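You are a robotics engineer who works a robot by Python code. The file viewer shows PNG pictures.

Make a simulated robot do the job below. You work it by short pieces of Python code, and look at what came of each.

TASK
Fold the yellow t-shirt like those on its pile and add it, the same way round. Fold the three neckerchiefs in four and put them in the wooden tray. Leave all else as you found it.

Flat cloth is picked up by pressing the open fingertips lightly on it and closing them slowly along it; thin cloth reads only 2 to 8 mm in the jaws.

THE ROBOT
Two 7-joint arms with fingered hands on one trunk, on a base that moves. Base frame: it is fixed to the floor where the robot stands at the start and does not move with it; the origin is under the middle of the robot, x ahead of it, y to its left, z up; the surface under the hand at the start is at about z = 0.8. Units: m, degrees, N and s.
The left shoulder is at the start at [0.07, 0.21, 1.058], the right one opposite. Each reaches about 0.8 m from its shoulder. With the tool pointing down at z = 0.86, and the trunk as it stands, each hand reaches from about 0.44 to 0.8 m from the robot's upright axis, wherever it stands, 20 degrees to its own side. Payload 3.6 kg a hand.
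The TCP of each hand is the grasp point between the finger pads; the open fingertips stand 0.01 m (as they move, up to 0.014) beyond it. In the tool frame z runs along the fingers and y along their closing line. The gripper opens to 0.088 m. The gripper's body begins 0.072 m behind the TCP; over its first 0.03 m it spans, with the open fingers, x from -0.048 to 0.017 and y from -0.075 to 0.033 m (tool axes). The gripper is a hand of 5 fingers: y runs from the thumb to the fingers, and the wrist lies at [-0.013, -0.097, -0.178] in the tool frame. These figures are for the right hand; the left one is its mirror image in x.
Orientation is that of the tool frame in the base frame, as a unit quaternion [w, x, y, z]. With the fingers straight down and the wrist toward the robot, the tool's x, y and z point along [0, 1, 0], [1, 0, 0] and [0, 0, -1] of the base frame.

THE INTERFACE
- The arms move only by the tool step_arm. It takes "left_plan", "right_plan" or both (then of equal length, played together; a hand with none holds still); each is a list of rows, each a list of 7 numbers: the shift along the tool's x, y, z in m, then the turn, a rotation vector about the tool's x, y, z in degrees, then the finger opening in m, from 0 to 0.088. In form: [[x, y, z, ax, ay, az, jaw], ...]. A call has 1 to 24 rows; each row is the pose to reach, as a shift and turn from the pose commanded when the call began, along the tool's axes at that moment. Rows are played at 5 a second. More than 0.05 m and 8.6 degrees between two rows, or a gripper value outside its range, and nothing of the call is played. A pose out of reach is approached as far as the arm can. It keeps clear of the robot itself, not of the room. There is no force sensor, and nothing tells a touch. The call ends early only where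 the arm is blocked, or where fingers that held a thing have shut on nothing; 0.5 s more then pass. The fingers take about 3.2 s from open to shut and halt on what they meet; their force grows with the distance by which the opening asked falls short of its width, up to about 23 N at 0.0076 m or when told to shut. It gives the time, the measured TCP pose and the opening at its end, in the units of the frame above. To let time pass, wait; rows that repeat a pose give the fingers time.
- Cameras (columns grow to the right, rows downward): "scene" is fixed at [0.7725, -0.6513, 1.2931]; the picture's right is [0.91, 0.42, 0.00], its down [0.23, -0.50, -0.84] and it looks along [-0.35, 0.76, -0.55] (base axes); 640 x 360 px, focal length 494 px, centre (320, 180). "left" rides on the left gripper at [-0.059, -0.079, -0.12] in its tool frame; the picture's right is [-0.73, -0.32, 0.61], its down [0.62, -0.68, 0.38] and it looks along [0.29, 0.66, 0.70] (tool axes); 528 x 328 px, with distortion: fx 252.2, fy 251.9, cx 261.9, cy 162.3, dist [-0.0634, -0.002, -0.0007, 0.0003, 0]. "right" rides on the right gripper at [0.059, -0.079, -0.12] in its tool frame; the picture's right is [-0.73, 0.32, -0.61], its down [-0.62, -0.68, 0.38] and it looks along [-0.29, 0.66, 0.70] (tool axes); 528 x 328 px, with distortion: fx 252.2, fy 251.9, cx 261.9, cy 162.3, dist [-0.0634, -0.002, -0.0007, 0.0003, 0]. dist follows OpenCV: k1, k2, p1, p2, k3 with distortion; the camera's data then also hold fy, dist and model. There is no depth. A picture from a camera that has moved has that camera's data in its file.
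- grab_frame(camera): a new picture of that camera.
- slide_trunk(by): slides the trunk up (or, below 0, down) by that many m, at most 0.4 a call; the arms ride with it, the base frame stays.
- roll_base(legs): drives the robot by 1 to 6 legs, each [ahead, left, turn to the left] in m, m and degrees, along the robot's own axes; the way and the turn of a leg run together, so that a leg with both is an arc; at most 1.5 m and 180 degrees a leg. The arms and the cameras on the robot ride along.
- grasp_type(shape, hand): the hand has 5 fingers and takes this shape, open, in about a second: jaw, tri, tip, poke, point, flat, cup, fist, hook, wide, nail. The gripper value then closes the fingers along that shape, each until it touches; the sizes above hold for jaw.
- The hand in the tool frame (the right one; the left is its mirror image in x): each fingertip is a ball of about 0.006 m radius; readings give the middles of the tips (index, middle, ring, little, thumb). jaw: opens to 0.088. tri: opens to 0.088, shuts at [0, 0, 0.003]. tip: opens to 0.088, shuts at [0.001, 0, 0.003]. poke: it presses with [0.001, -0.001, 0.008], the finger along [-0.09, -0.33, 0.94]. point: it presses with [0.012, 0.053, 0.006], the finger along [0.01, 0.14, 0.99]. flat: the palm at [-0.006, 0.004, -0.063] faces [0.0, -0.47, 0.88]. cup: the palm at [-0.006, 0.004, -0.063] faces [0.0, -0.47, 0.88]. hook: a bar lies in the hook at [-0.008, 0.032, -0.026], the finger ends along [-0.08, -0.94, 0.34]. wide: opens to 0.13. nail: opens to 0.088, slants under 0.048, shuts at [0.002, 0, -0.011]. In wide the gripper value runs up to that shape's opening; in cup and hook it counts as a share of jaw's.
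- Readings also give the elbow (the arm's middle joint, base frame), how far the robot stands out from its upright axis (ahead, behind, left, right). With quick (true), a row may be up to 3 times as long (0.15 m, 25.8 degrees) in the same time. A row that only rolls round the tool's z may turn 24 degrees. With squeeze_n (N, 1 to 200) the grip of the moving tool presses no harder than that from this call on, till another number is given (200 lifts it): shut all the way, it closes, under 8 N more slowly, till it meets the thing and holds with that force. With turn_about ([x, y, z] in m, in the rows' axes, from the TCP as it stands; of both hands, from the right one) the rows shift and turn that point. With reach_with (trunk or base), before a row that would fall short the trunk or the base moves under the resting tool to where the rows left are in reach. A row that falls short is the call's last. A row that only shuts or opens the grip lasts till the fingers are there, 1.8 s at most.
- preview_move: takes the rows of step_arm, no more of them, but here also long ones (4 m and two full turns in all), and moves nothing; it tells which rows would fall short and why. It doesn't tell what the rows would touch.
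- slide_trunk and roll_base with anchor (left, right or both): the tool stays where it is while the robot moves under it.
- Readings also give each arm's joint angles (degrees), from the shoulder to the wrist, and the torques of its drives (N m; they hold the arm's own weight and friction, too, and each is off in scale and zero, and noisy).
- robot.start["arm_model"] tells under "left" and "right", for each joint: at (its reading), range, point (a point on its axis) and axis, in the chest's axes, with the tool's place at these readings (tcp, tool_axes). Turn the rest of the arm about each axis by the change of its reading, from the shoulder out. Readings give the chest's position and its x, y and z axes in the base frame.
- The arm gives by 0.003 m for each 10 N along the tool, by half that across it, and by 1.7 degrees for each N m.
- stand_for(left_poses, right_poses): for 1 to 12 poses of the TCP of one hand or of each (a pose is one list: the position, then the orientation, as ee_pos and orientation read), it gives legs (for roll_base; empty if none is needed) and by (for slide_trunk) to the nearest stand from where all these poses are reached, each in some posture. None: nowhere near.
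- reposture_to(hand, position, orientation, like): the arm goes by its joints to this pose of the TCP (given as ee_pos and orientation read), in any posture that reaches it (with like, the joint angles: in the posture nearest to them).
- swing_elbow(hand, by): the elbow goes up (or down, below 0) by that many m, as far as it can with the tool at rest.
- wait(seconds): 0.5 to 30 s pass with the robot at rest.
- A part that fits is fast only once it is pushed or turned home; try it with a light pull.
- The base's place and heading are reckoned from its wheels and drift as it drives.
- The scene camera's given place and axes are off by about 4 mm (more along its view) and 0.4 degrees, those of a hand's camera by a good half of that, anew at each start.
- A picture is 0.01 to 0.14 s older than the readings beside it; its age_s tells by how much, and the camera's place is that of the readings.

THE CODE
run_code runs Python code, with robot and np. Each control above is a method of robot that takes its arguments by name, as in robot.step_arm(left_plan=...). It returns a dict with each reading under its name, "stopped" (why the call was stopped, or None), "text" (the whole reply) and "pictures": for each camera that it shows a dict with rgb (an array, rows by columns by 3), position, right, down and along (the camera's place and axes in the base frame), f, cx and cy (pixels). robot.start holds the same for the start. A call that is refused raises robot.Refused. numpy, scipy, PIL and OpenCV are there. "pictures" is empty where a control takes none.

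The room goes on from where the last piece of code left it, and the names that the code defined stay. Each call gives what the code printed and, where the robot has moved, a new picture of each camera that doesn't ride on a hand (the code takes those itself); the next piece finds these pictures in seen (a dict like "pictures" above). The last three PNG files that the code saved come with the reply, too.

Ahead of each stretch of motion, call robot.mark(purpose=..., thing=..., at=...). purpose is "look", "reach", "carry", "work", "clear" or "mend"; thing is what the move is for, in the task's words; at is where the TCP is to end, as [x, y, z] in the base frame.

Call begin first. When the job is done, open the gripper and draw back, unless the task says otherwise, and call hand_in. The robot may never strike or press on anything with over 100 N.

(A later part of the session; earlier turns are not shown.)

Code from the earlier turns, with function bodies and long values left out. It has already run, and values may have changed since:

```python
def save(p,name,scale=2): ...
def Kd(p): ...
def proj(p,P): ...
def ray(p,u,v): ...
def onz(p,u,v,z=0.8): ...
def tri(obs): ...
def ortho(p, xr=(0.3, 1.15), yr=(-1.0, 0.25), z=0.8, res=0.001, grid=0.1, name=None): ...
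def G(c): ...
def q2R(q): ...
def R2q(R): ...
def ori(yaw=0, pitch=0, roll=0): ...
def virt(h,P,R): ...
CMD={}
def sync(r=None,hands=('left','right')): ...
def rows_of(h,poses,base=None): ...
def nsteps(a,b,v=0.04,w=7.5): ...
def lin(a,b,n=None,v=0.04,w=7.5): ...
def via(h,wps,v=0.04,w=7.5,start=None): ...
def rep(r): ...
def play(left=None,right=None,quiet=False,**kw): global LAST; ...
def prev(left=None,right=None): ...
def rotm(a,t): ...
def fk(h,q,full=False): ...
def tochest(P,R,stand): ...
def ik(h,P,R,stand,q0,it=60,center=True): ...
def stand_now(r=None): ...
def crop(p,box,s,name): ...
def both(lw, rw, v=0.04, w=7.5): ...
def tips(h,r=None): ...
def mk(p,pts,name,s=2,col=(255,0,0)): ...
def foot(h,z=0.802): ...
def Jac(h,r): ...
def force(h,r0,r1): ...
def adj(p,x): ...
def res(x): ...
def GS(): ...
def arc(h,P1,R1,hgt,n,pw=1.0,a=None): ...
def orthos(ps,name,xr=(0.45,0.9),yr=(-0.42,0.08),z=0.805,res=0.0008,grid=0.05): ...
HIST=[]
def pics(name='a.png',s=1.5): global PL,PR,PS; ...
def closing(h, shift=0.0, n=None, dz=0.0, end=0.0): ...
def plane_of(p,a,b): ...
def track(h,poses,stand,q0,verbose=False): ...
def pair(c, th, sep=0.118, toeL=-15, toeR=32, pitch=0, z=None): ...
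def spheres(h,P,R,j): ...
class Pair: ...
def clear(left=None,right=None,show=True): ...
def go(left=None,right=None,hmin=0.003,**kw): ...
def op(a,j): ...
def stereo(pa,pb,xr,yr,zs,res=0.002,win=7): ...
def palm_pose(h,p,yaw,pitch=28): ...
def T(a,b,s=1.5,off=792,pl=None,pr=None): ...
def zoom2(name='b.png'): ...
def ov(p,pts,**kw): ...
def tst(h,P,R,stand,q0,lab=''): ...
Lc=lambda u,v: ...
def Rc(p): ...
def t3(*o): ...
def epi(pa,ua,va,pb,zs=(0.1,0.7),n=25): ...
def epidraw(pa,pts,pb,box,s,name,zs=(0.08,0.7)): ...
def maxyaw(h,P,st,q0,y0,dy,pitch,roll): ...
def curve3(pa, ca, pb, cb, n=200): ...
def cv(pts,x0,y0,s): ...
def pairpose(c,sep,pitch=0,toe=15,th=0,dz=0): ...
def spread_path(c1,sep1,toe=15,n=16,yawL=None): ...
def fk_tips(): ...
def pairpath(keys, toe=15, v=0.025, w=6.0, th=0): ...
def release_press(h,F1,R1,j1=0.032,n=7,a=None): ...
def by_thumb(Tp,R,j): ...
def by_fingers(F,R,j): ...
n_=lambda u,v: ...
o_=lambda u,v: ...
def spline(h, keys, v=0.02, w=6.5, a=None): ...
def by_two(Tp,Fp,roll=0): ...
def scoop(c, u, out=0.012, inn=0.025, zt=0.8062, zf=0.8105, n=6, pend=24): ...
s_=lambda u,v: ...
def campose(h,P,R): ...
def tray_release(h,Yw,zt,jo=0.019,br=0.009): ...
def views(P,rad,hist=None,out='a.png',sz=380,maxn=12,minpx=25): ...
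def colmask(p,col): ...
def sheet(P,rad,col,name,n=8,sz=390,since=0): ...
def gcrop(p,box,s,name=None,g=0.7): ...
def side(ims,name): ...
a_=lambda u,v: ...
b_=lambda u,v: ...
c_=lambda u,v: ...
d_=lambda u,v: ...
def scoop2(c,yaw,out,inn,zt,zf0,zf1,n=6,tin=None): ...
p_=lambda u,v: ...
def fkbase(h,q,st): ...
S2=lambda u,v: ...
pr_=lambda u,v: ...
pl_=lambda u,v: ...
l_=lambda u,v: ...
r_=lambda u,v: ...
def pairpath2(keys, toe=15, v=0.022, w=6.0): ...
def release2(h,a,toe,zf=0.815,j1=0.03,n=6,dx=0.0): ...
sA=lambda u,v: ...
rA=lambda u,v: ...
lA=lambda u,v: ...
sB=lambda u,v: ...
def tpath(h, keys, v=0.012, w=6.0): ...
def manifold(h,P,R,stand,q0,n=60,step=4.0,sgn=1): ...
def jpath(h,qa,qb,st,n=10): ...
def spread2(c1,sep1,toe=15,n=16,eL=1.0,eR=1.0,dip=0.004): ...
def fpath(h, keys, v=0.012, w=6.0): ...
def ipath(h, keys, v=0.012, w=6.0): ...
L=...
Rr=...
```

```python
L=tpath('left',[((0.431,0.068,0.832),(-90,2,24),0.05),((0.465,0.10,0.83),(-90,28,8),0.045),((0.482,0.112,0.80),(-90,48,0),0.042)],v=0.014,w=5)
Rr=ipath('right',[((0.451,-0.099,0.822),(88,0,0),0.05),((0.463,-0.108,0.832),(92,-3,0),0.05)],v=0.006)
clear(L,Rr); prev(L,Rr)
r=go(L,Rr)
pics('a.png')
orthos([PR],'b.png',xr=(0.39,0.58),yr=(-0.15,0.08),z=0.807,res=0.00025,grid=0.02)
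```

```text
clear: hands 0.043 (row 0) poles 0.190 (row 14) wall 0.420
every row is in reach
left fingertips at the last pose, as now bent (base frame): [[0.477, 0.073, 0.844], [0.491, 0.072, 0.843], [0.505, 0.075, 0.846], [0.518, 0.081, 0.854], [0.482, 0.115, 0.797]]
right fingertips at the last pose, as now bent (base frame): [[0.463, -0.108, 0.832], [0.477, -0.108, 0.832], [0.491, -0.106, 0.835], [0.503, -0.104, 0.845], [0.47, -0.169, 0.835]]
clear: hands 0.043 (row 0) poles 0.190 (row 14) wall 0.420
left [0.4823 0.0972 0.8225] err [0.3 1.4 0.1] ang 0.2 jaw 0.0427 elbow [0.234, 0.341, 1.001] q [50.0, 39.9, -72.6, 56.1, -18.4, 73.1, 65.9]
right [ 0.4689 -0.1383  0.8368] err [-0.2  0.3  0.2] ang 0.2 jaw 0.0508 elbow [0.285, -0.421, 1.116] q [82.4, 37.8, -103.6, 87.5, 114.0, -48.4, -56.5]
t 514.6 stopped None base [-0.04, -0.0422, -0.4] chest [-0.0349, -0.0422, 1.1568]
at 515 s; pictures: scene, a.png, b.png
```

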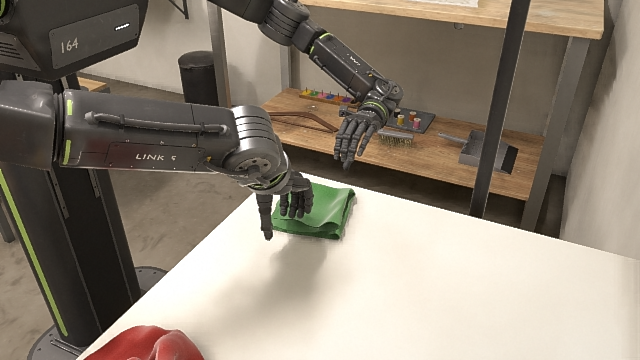

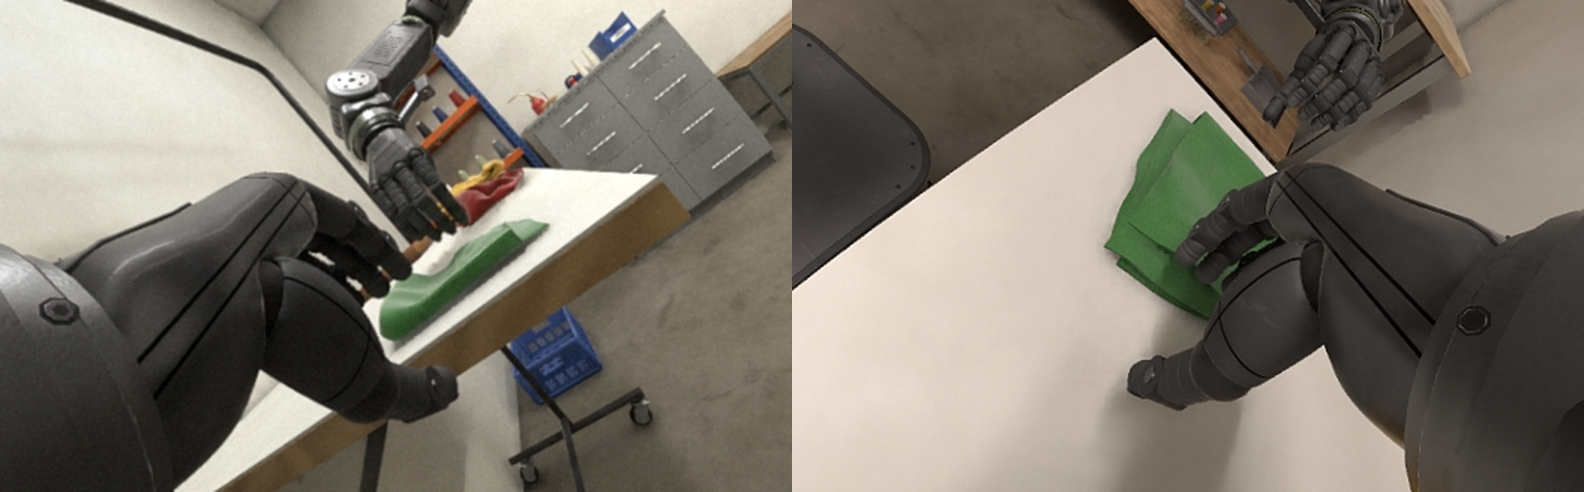

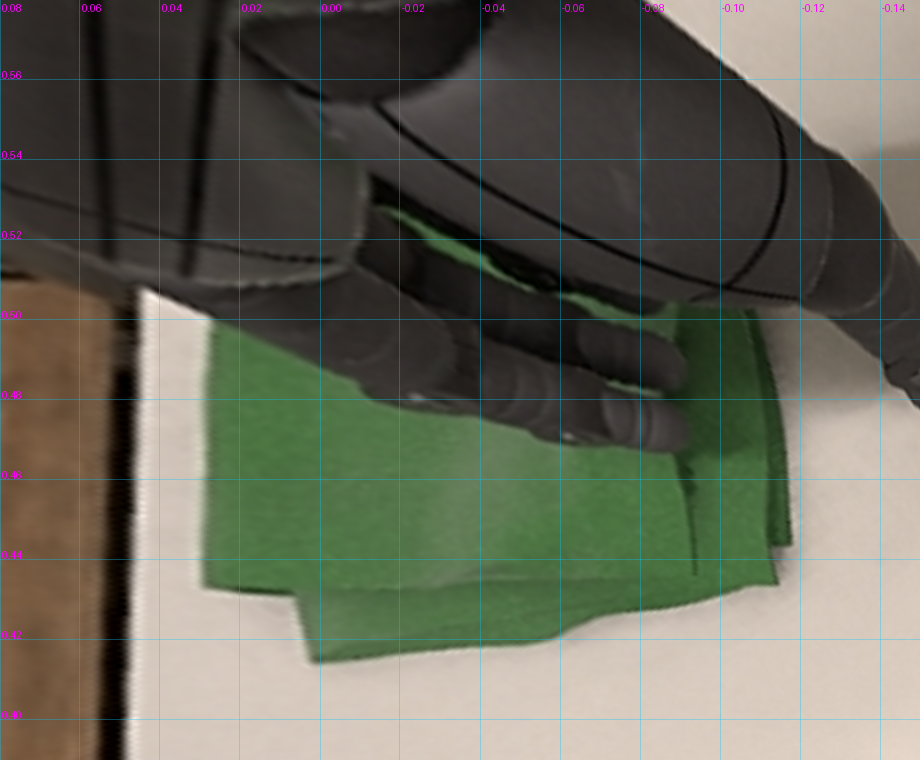

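```python
Rr=ipath('right',[((0.466,-0.104,0.818),(92,-3,0),0.05),((0.467,-0.103,0.8088),(92,-3,0),0.05),((0.467,-0.095,0.8086),(92,-3,0),0.05),((0.467,-0.043,0.8086),(92,-3,0),0.05)],v=0.006)
r=go(None,Rr)
pics('a.png'); print(tips('right').round(4))
orthos([PR],'b.png',xr=(0.39,0.58),yr=(-0.10,0.13),z=0.807,res=0.00025,grid=0.02)
side([gcrop(PS,(250,140,380,250),6),gcrop(PL,(230,120,400,270),4.6)],'c.png')
```

```text
clear: hands 0.075 (row 16) poles 0.190 (row 0) wall 0.420
left [0.4824 0.0973 0.8227] err [0.4 1.5 0.3] ang 0.2 jaw 0.0427 elbow [0.235, 0.34, 1.002] q [50.0, 39.7, -72.6, 55.6, -18.4, 73.3, 65.8]
right [ 0.4733 -0.0735  0.8144] err [0.2 0.1 1.2] ang 0.3 jaw 0.0514 elbow [0.309, -0.371, 1.101] q [79.9, 27.2, -104.3, 81.2, 111.6, -44.7, -51.9]
t 518.5 stopped None base [-0.04, -0.0422, -0.4] chest [-0.0351, -0.0421, 1.158]
[[ 0.4674 -0.0438  0.8082]
 [ 0.481  -0.0419  0.8109]
 [ 0.4955 -0.0422  0.8127]
 [ 0.5071 -0.0381  0.8227]
 [ 0.4738 -0.1041  0.8132]]
at 519 s; pictures: scene, a.png, b.png, c.png
```

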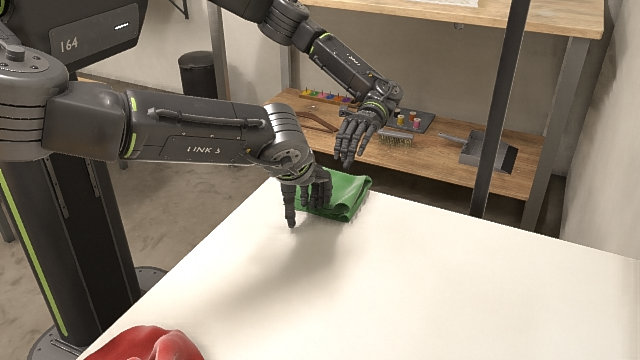

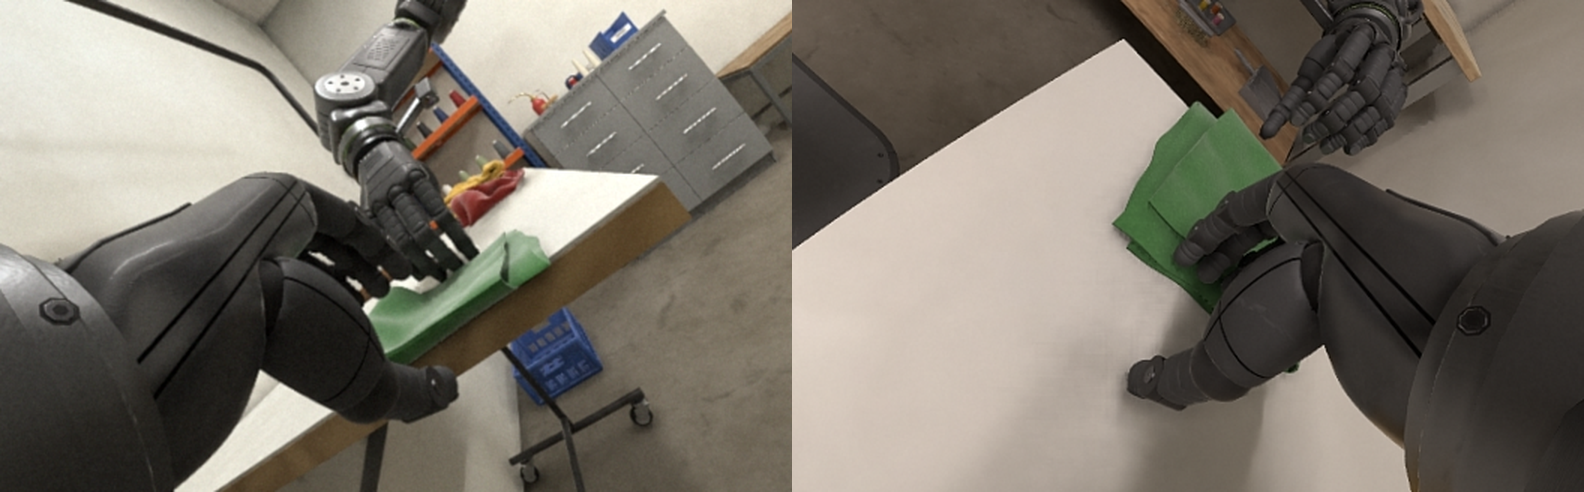

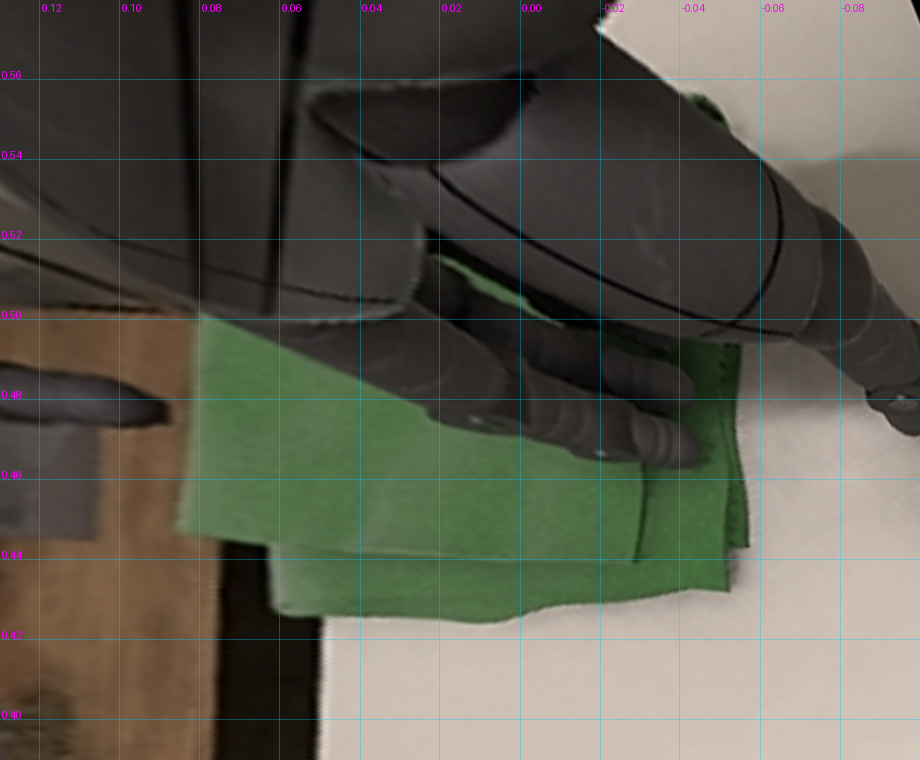

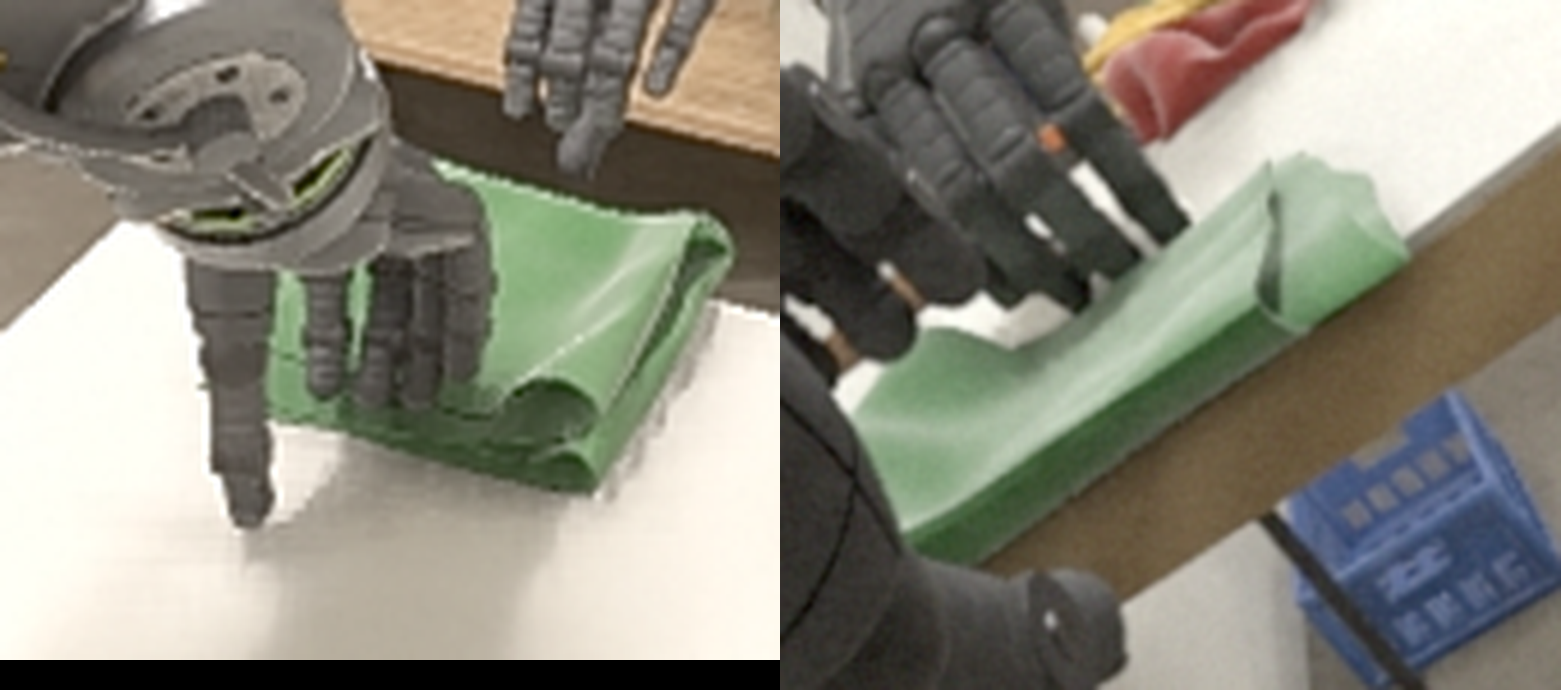

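```python
xg=0.493; o=(-93,48,0)
L=tpath('left',[((xg,0.092,0.786),o,0.042),((xg,0.073,0.786),o,0.040),((xg,0.067,0.790),o,0.036),((xg,0.066,0.799),o,0.031),((xg,0.063,0.8065),o,0.026),((xg,0.056,0.8085),o,0.019),((xg,0.050,0.8088),o,0.012),((xg,0.047,0.809),o,0.005),((xg,0.047,0.809),o,0.0)],v=0.006); L+=[L[-1]]*2
robot.mark(purpose='reach',thing='green neckerchief',at=list(L[-1][0]))
r=go(L,None)
pics('a.png'); print(tips('left').round(4))
side([gcrop(PL,(190,130,400,310),4.2),gcrop(PS,(250,140,390,250),5.5)],'b.png')
```

```text
clear: hands 0.032 (row 16) poles 0.171 (row 17) wall 0.396
left [0.4934 0.0459 0.8164] err [0.5 1.  0.6] ang 0.2 jaw 0.0 elbow [0.257, 0.301, 0.994] q [51.9, 31.2, -73.7, 49.5, -20.2, 73.4, 66.3]
right [ 0.4734 -0.073   0.8139] err [0.3 0.6 0.7] ang 0.3 jaw 0.0508 elbow [0.309, -0.371, 1.1] q [79.8, 27.2, -104.3, 81.2, 111.5, -44.6, -51.9]
t 523.8 stopped None base [-0.04, -0.0422, -0.4] chest [-0.035, -0.0423, 1.1579]
[[0.4869 0.0392 0.8172]
 [0.505  0.0398 0.8155]
 [0.5182 0.0445 0.8149]
 [0.53   0.0512 0.8232]
 [0.4941 0.0481 0.8078]]
at 524 s; pictures: scene, a.png, b.png
```

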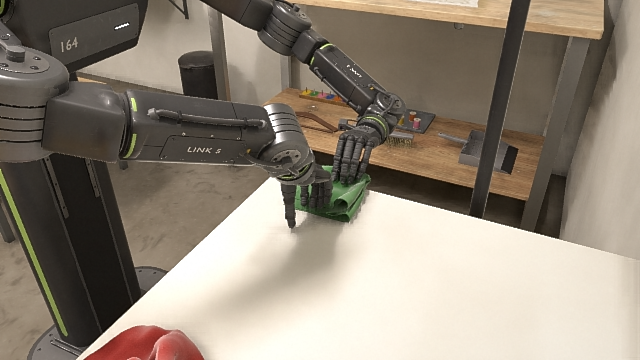

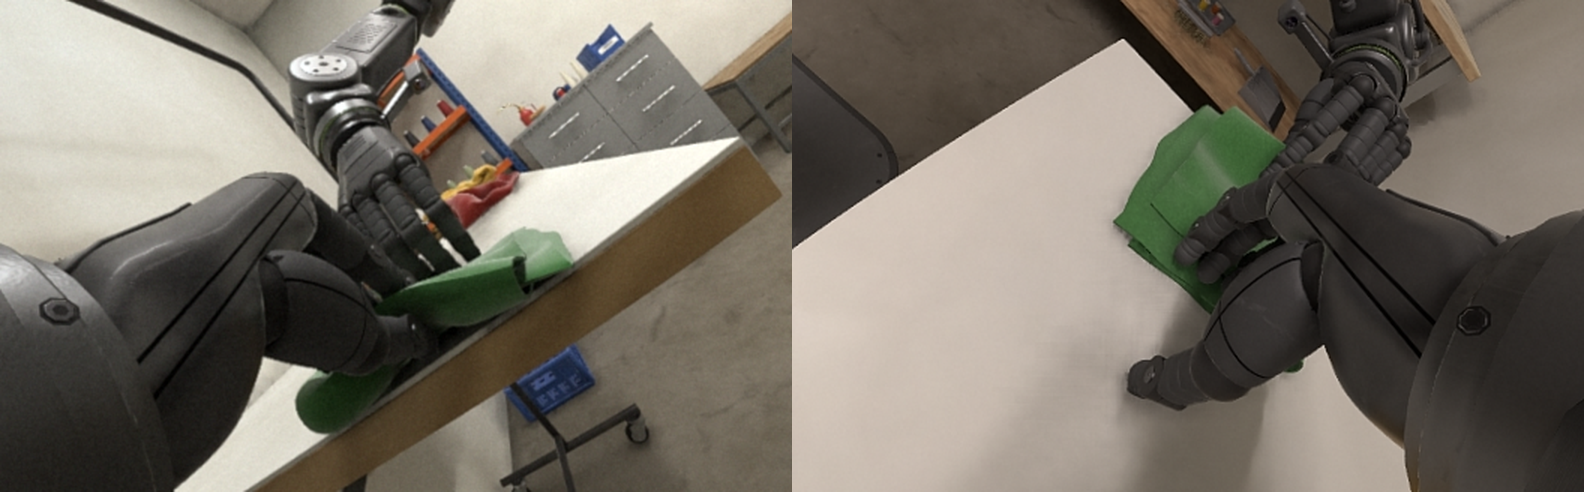

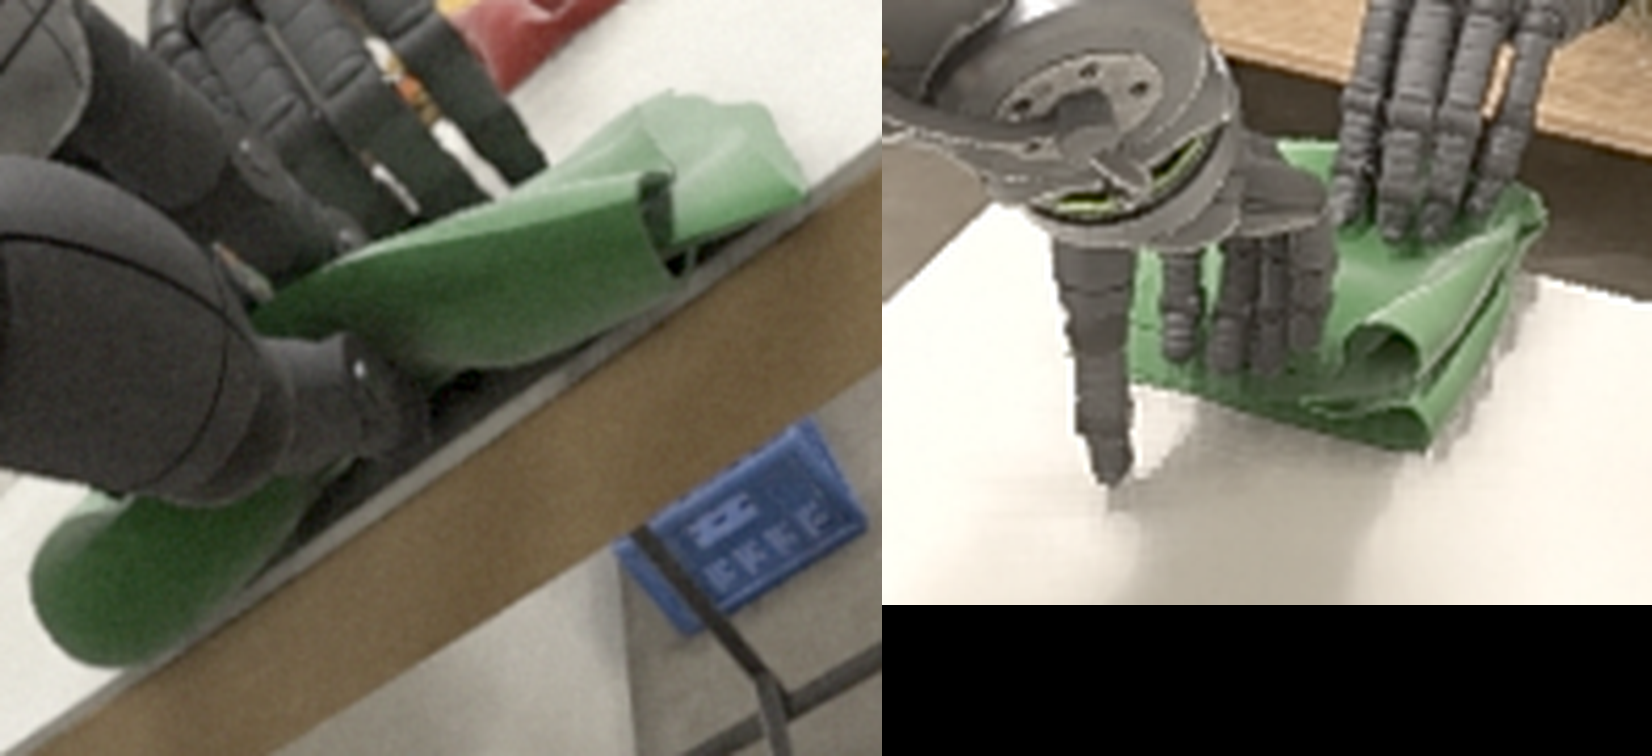

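```python
P0=CMD['left'][0]; Q0=CMD['right'][0]
Rr=spline('right',[(Q0,(92,-3,0),0.05),(Q0+[0,-0.004,0.025],(91,-3,0),0.05),((0.44,-0.20,0.94),(50,-4,15),0.05),((0.40,-0.30,1.024),(-5,-5,35),0.05)],v=0.02,w=6.5)
L=[CMD['left']]*2+spline('left',[(P0,(-93,48,0),0),((0.495,0.03,0.86),(-93,36,0),0),((0.515,0.005,0.94),(-96,14,0),0),((0.545,-0.005,1.03),(-99,0,0),0)],v=0.016,w=5)
print(len(L),len(Rr))
robot.mark(purpose='carry',thing='green neckerchief',at=[0.545,-0.005,1.03])
r=go(L,Rr)
pics('a.png'); gcrop(PS,(280,10,460,220),4,'b.png');
```

```text
19 22
clear: hands 0.038 (row 0) poles 0.081 (row 18) wall 0.337
left [ 0.5458 -0.0054  1.0302] err [ 0.8 -0.4  0.2] ang 0.3 jaw 0.0 elbow [0.326, 0.251, 1.202] q [99.5, 21.6, -97.7, 61.0, -47.5, 72.8, 115.5]
right [ 0.4   -0.299  1.024] err [0. 1. 0.] ang 0.3 jaw 0.0522 elbow [0.057, -0.56, 1.159] q [114.9, 90.0, -111.9, 128.6, 89.0, -47.0, 57.6]
t 529.5 stopped None base [-0.04, -0.0422, -0.4] chest [-0.0353, -0.0437, 1.1567]
at 530 s; pictures: scene, a.png, b.png
```

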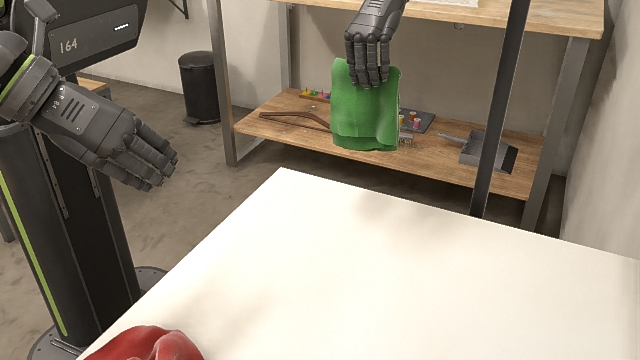

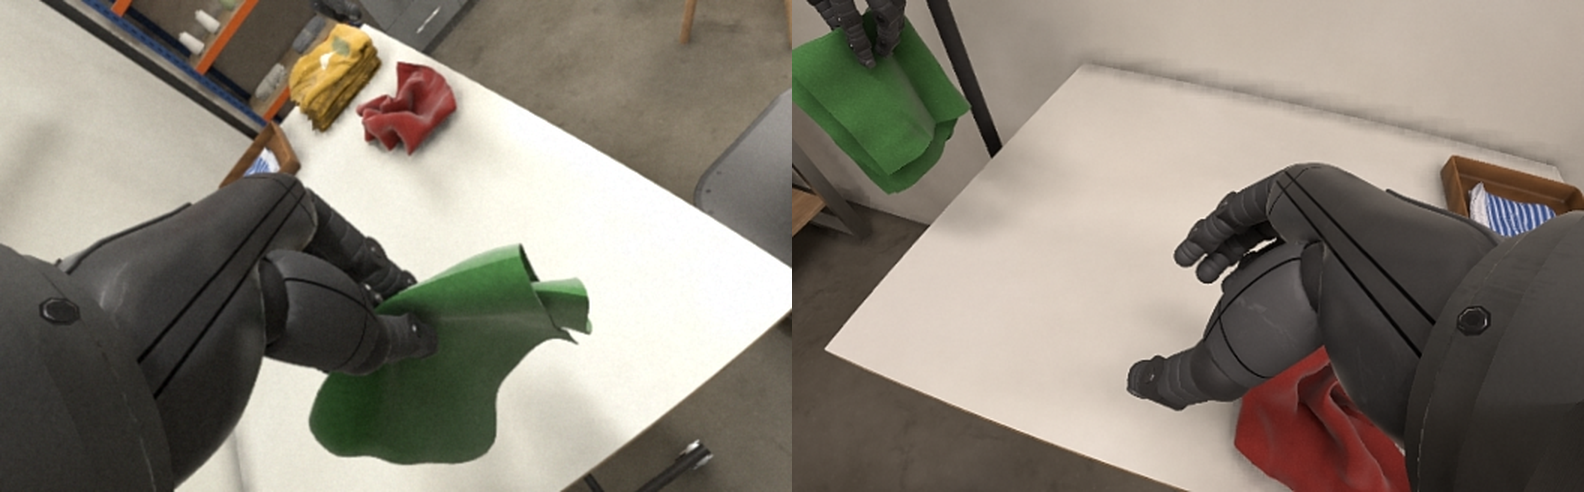

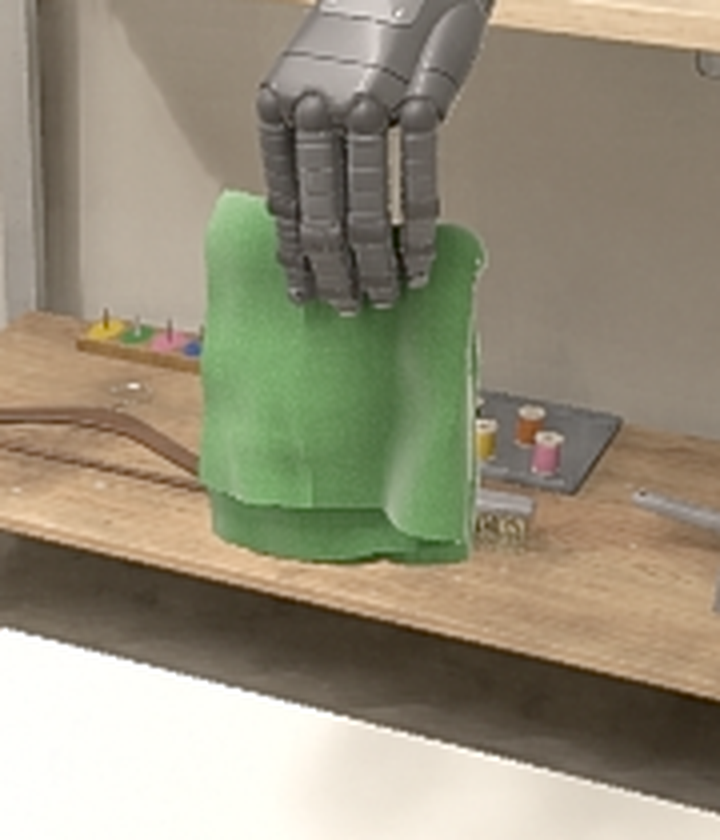

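```python
robot.mark(purpose='carry',thing='green neckerchief',at=[0.74,-0.573,0.956])
r=robot.slide_trunk(by=-0.074); LAST=r; sync()
r=robot.roll_base(legs=[[0.197,-0.567,0.4]]); LAST=r; sync(); rep(r)
pics('a.png')
```

```text
left [ 0.7421 -0.572   0.9568] err [0. 0. 0.] ang 0.0 jaw 0.0 elbow [0.5231, -0.316, 1.128] q [99.3, 21.8, -97.5, 61.3, -47.8, 72.7, 115.6]
right [ 0.5968 -0.8662  0.9508] err [0. 0. 0.] ang 0.0 jaw 0.0522 elbow [0.254, -1.129, 1.086] q [116.2, 90.0, -113.3, 128.7, 88.9, -46.9, 57.6]
t 534.6 stopped None base [0.162, -0.6127, -0.4] chest [0.1614, -0.6109, 1.084]
at 535 s; pictures: scene, a.png
```

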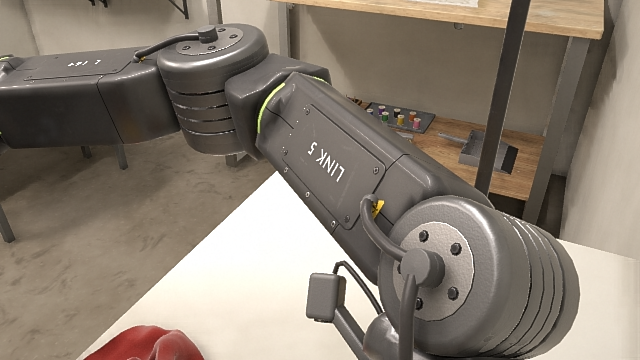

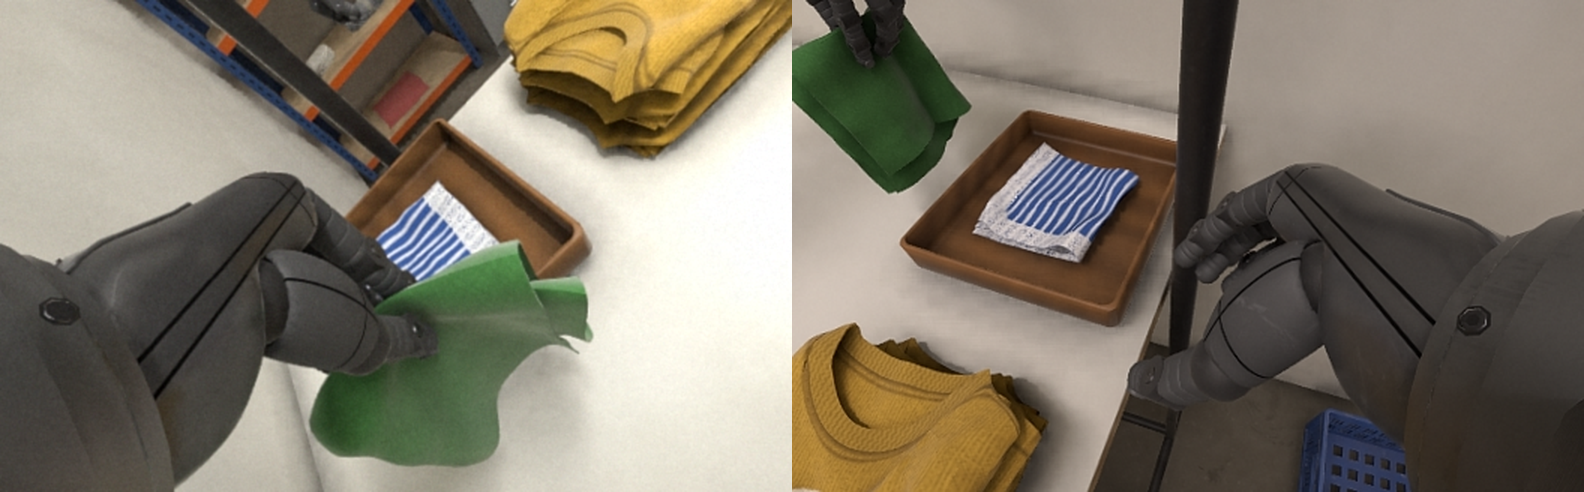

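```python
print('rim R',[onz(PR,*pr_(u,v)[1:],0.83).round(3)[:2].tolist() for u,v in[(901,240),(1028,110),(1114,313)]])
print('rim L',[onz(PL,*pl_(u,v)[1:],0.83).round(3)[:2].tolist() for u,v in[(440,117),(583,228)]])
print(T((440,117),(1114,313)),T((583,228),(901,240)))
print('blue',[onz(PR,*pr_(u,v)[1:],0.812).round(3)[:2].tolist() for u,v in[(973,232),(1046,143),(1139,177),(1079,262)]])
side([gcrop(PL,(190,140,410,320),3.6),gcrop(PR,(0,0,150,150),5)],'b.png')
orthos([PR],'c.png',xr=(0.62,0.89),yr=(-0.83,-0.56),z=0.815,res=0.00035,grid=0.02)
```

```text
rim R [[0.66, -0.608], [0.867, -0.618], [0.647, -0.811]]
rim L [[0.643, -0.806], [0.651, -0.61]]
(array([ 0.6446, -0.8093,  0.8302]), 0.0025) (array([ 0.6545, -0.6097,  0.8344]), 0.0035)
blue [[0.696, -0.649], [0.836, -0.653], [0.813, -0.774], [0.693, -0.758]]
at 535 s; pictures: b.png, c.png
```

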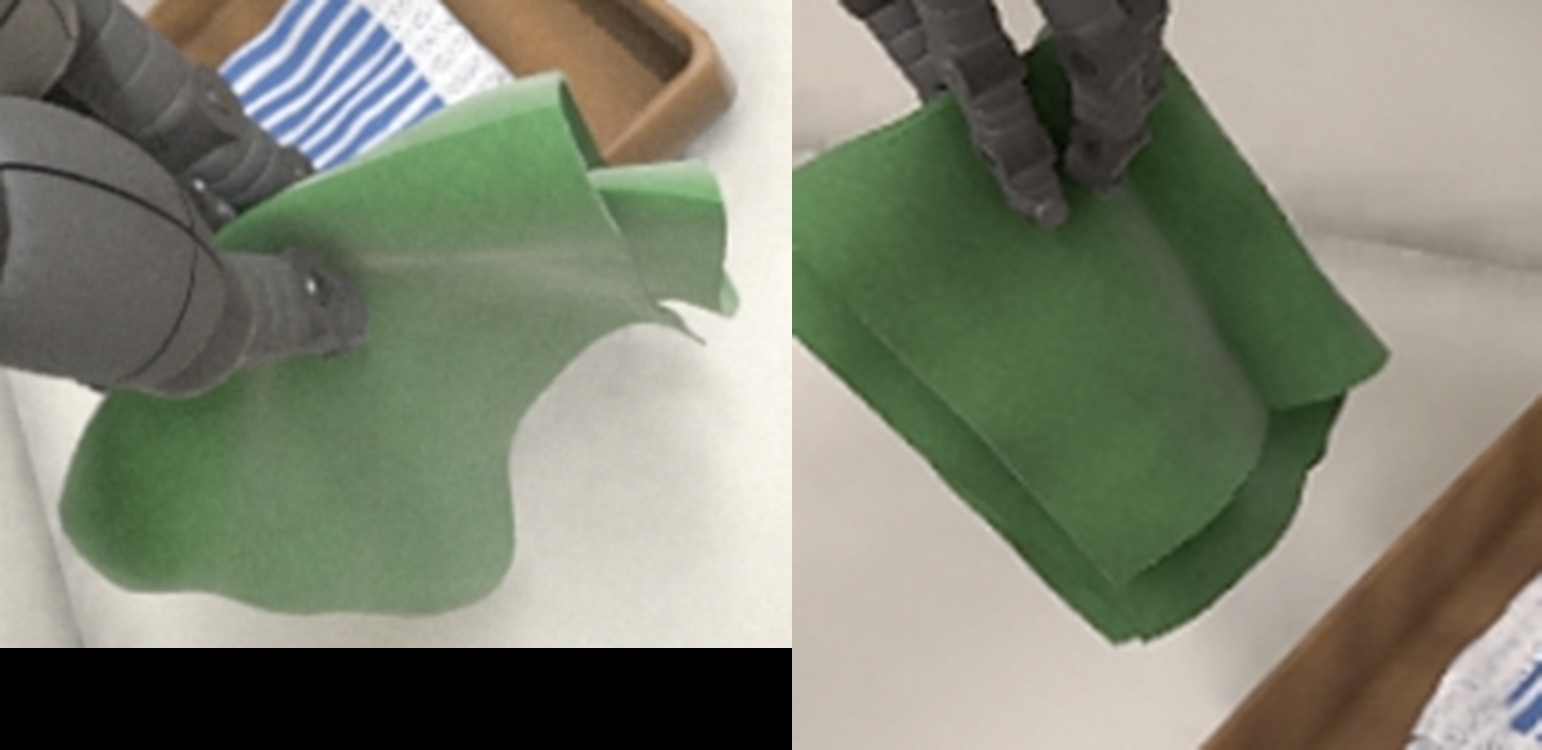

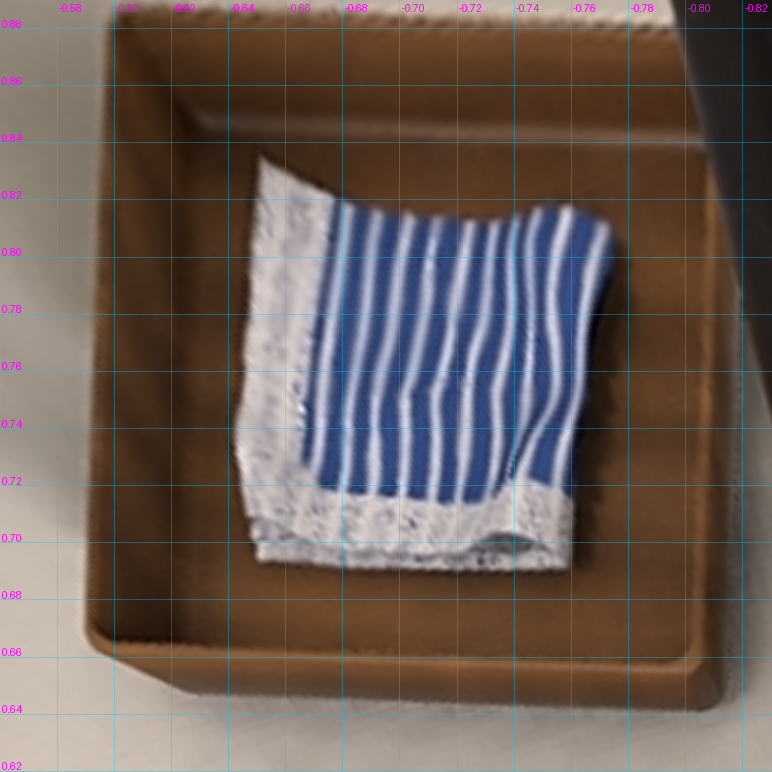

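```python
cl=cv([(738,303),(705,343),(560,74),(715,165)],190,140,3.6); cr=cv([(u-792,v) for u,v in[(1115,643),(1143,641),(1115,582),(1389,354)]],0,0,5)
print(t3((PL,*cl[0]),(PR,*cr[0])),t3((PL,*cl[1]),(PR,*cr[1])))
print([onz(PL,*c,0.853).round(3)[:2].tolist() for c in cv([(705,343),(640,322),(540,385),(512,460),(510,570),(420,615),(280,612),(130,588)],190,140,3.6)])
print([onz(PR,*c,0.87).round(3)[:2].tolist() for c in cr[2:]])
st=list(stand_now()); st[1]-=0.085
q=LAST['left_joint angles']
for P,o_ in[((0.742,-0.657,0.908),(-97,-3,0)),((0.744,-0.69,0.89),(-96,-11,0)),((0.745,-0.72,0.868),(-95,-13,0)),((0.745,-0.747,0.845),(-95,-13,0))]:
    q=tst('left',P,ori(*o_),st,q)
```

```text
(array([ 0.7009, -0.5562,  0.8318]), 0.0028) (array([ 0.7117, -0.5553,  0.8244]), 0.0002)
[[0.71, -0.547], [0.717, -0.561], [0.746, -0.566], [0.763, -0.557], [0.779, -0.538], [0.805, -0.543], [0.841, -0.566], [0.886, -0.601]]
[[0.696, -0.589], [0.805, -0.598]]
 left [ 0.742 -0.657  0.908] [  98.   21. -104.   62.  -48.   66.  115.] e0.000 a0.0 m15
 left [ 0.744 -0.69   0.89 ] [  98.   12. -107.   58.  -53.   67.  122.] e0.000 a0.0 m14
 left [ 0.745 -0.72   0.868] [  95.    6. -106.   52.  -57.   66.  124.] e0.000 a0.0 m15
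 left [ 0.745 -0.747  0.845] [  91.    1. -104.   46.  -60.   66.  124.] e0.000 a0.0 m15
at 535 s; pictures: none, as the robot has not moved
```

```python
ps=HIST[-2][2]; pr=HIST[-2][1]
def ony(p,u,v,y): r_=ray(p,u,v); return (p['position']+r_*(y-p['position'][1])/r_[1]).round(3)
for c in cv([(213,530),(340,562),(468,560),(200,483),(300,508),(225,192),(480,245)],280,10,4): print(ony(ps,*c,0.0),ony(ps,*c,-0.015))
print(t3((ps,*cv([(213,530)],280,10,4)[0]),(pr,*pr_(886,193)[1:])),t3((ps,*cv([(200,483)],280,10,4)[0]),(pr,*pr_(886,174)[1:])),t3((ps,*cv([(468,543)],280,10,4)[0]),(pr,*pr_(970,106)[1:])))
```

```text
[ 0.5   -0.     0.914] [ 0.506 -0.015  0.923]
[0.555 0.    0.912] [ 0.56  -0.015  0.921]
[0.606 0.    0.926] [ 0.61  -0.015  0.934]
[0.494 0.    0.934] [ 0.5   -0.015  0.942]
[0.537 0.    0.932] [ 0.542 -0.015  0.941]
[0.501 0.    1.054] [ 0.508 -0.015  1.06 ]
[0.599 0.    1.05 ] [ 0.603 -0.015  1.056]
(array([0.4993, 0.0029, 0.9133]), 0.001) (array([ 0.5002, -0.0147,  0.9418]), 0.0001) (array([ 0.6113, -0.0238,  0.9433]), 0.0024)
at 535 s; pictures: none, as the robot has not moved
```

```python
P0=CMD['left'][0]
L=spline('left',[(P0,(-99,0,0),0),((0.739,-0.575,0.925),(-96,0,0),0)],v=0.012)
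robot.mark(purpose='carry',thing='green neckerchief',at=[0.738,-0.759,0.848])
r=go(L,None)
r=robot.roll_base(legs=[[0.0,-0.085,0.0]]); LAST=r; sync(); rep(r)
pics('a.png')
```

```text
clear: hands 0.270 (row 3) poles 0.066 (row 0) wall 0.142
left [ 0.7396 -0.577   0.9248] err [ 0.6 -2.  -0.2] ang 0.1 jaw 0.0 elbow [0.523, -0.309, 1.115] q [96.9, 23.2, -98.9, 65.1, -49.5, 67.0, 118.0]
right [ 0.5974 -0.8679  0.9499] err [ 0.6 -1.7 -0.9] ang 0.1 jaw 0.0522 elbow [0.254, -1.129, 1.085] q [116.1, 90.0, -113.4, 128.6, 89.0, -46.8, 57.4]
t 536.7 stopped None base [0.162, -0.6128, -0.4] chest [0.1619, -0.6122, 1.0839]
left [ 0.7391 -0.6638  0.9249] err [0. 0. 0.] ang 0.0 jaw 0.0 elbow [0.523, -0.396, 1.115] q [96.9, 23.4, -98.9, 65.2, -49.5, 67.0, 117.9]
right [ 0.5966 -0.9551  0.9501] err [0. 0. 0.] ang 0.0 jaw 0.0522 elbow [0.253, -1.216, 1.086] q [116.1, 90.0, -113.4, 128.6, 89.0, -46.8, 57.4]
t 538.6 stopped None base [0.1555, -0.6988, -0.6] chest [0.1614, -0.6988, 1.0839]
at 539 s; pictures: scene, a.png
```

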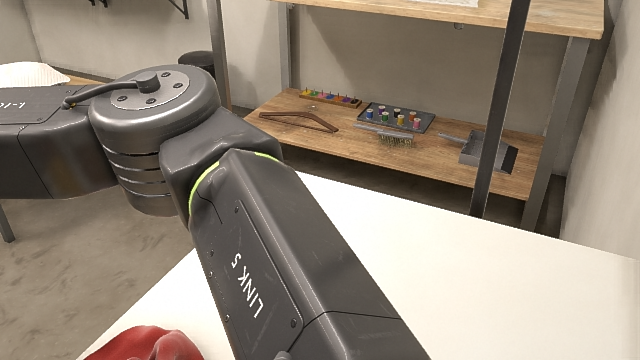

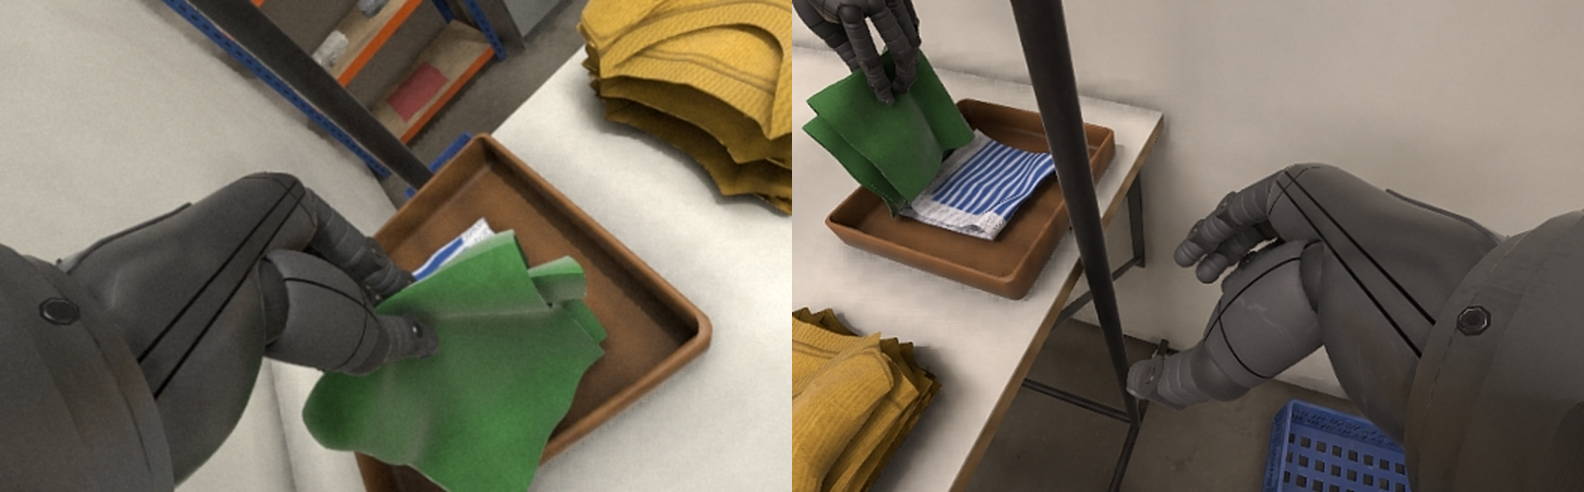

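```python
gcrop(PR,(0,20,220,210),5,'b.png')
P0=CMD['left'][0]
L=spline('left',[(P0,(-96.3,0,0),0),((0.739,-0.695,0.912),(-95,-8,0),0),((0.739,-0.722,0.888),(-94,-12,0),0)],v=0.008,w=4)
r=go(L,None)
pics('a.png'); gcrop(PR,(0,20,220,210),5,'c.png');
```

```text
clear: hands 0.201 (row 10) poles 0.055 (row 10) wall 0.150
left [ 0.7391 -0.7227  0.8884] err [ 0.1 -0.7  0.4] ang 0.3 jaw 0.0 elbow [0.536, -0.471, 1.117] q [97.7, 8.9, -105.6, 57.7, -56.1, 65.8, 127.8]
right [ 0.5966 -0.9559  0.9498] err [ 0.  -0.8 -0.3] ang 0.2 jaw 0.0522 elbow [0.253, -1.216, 1.086] q [116.1, 90.0, -113.3, 128.6, 88.9, -46.8, 57.5]
t 541.4 stopped None base [0.1556, -0.6988, -0.6] chest [0.1615, -0.6999, 1.0839]
at 542 s; pictures: scene, b.png, a.png, c.png
```

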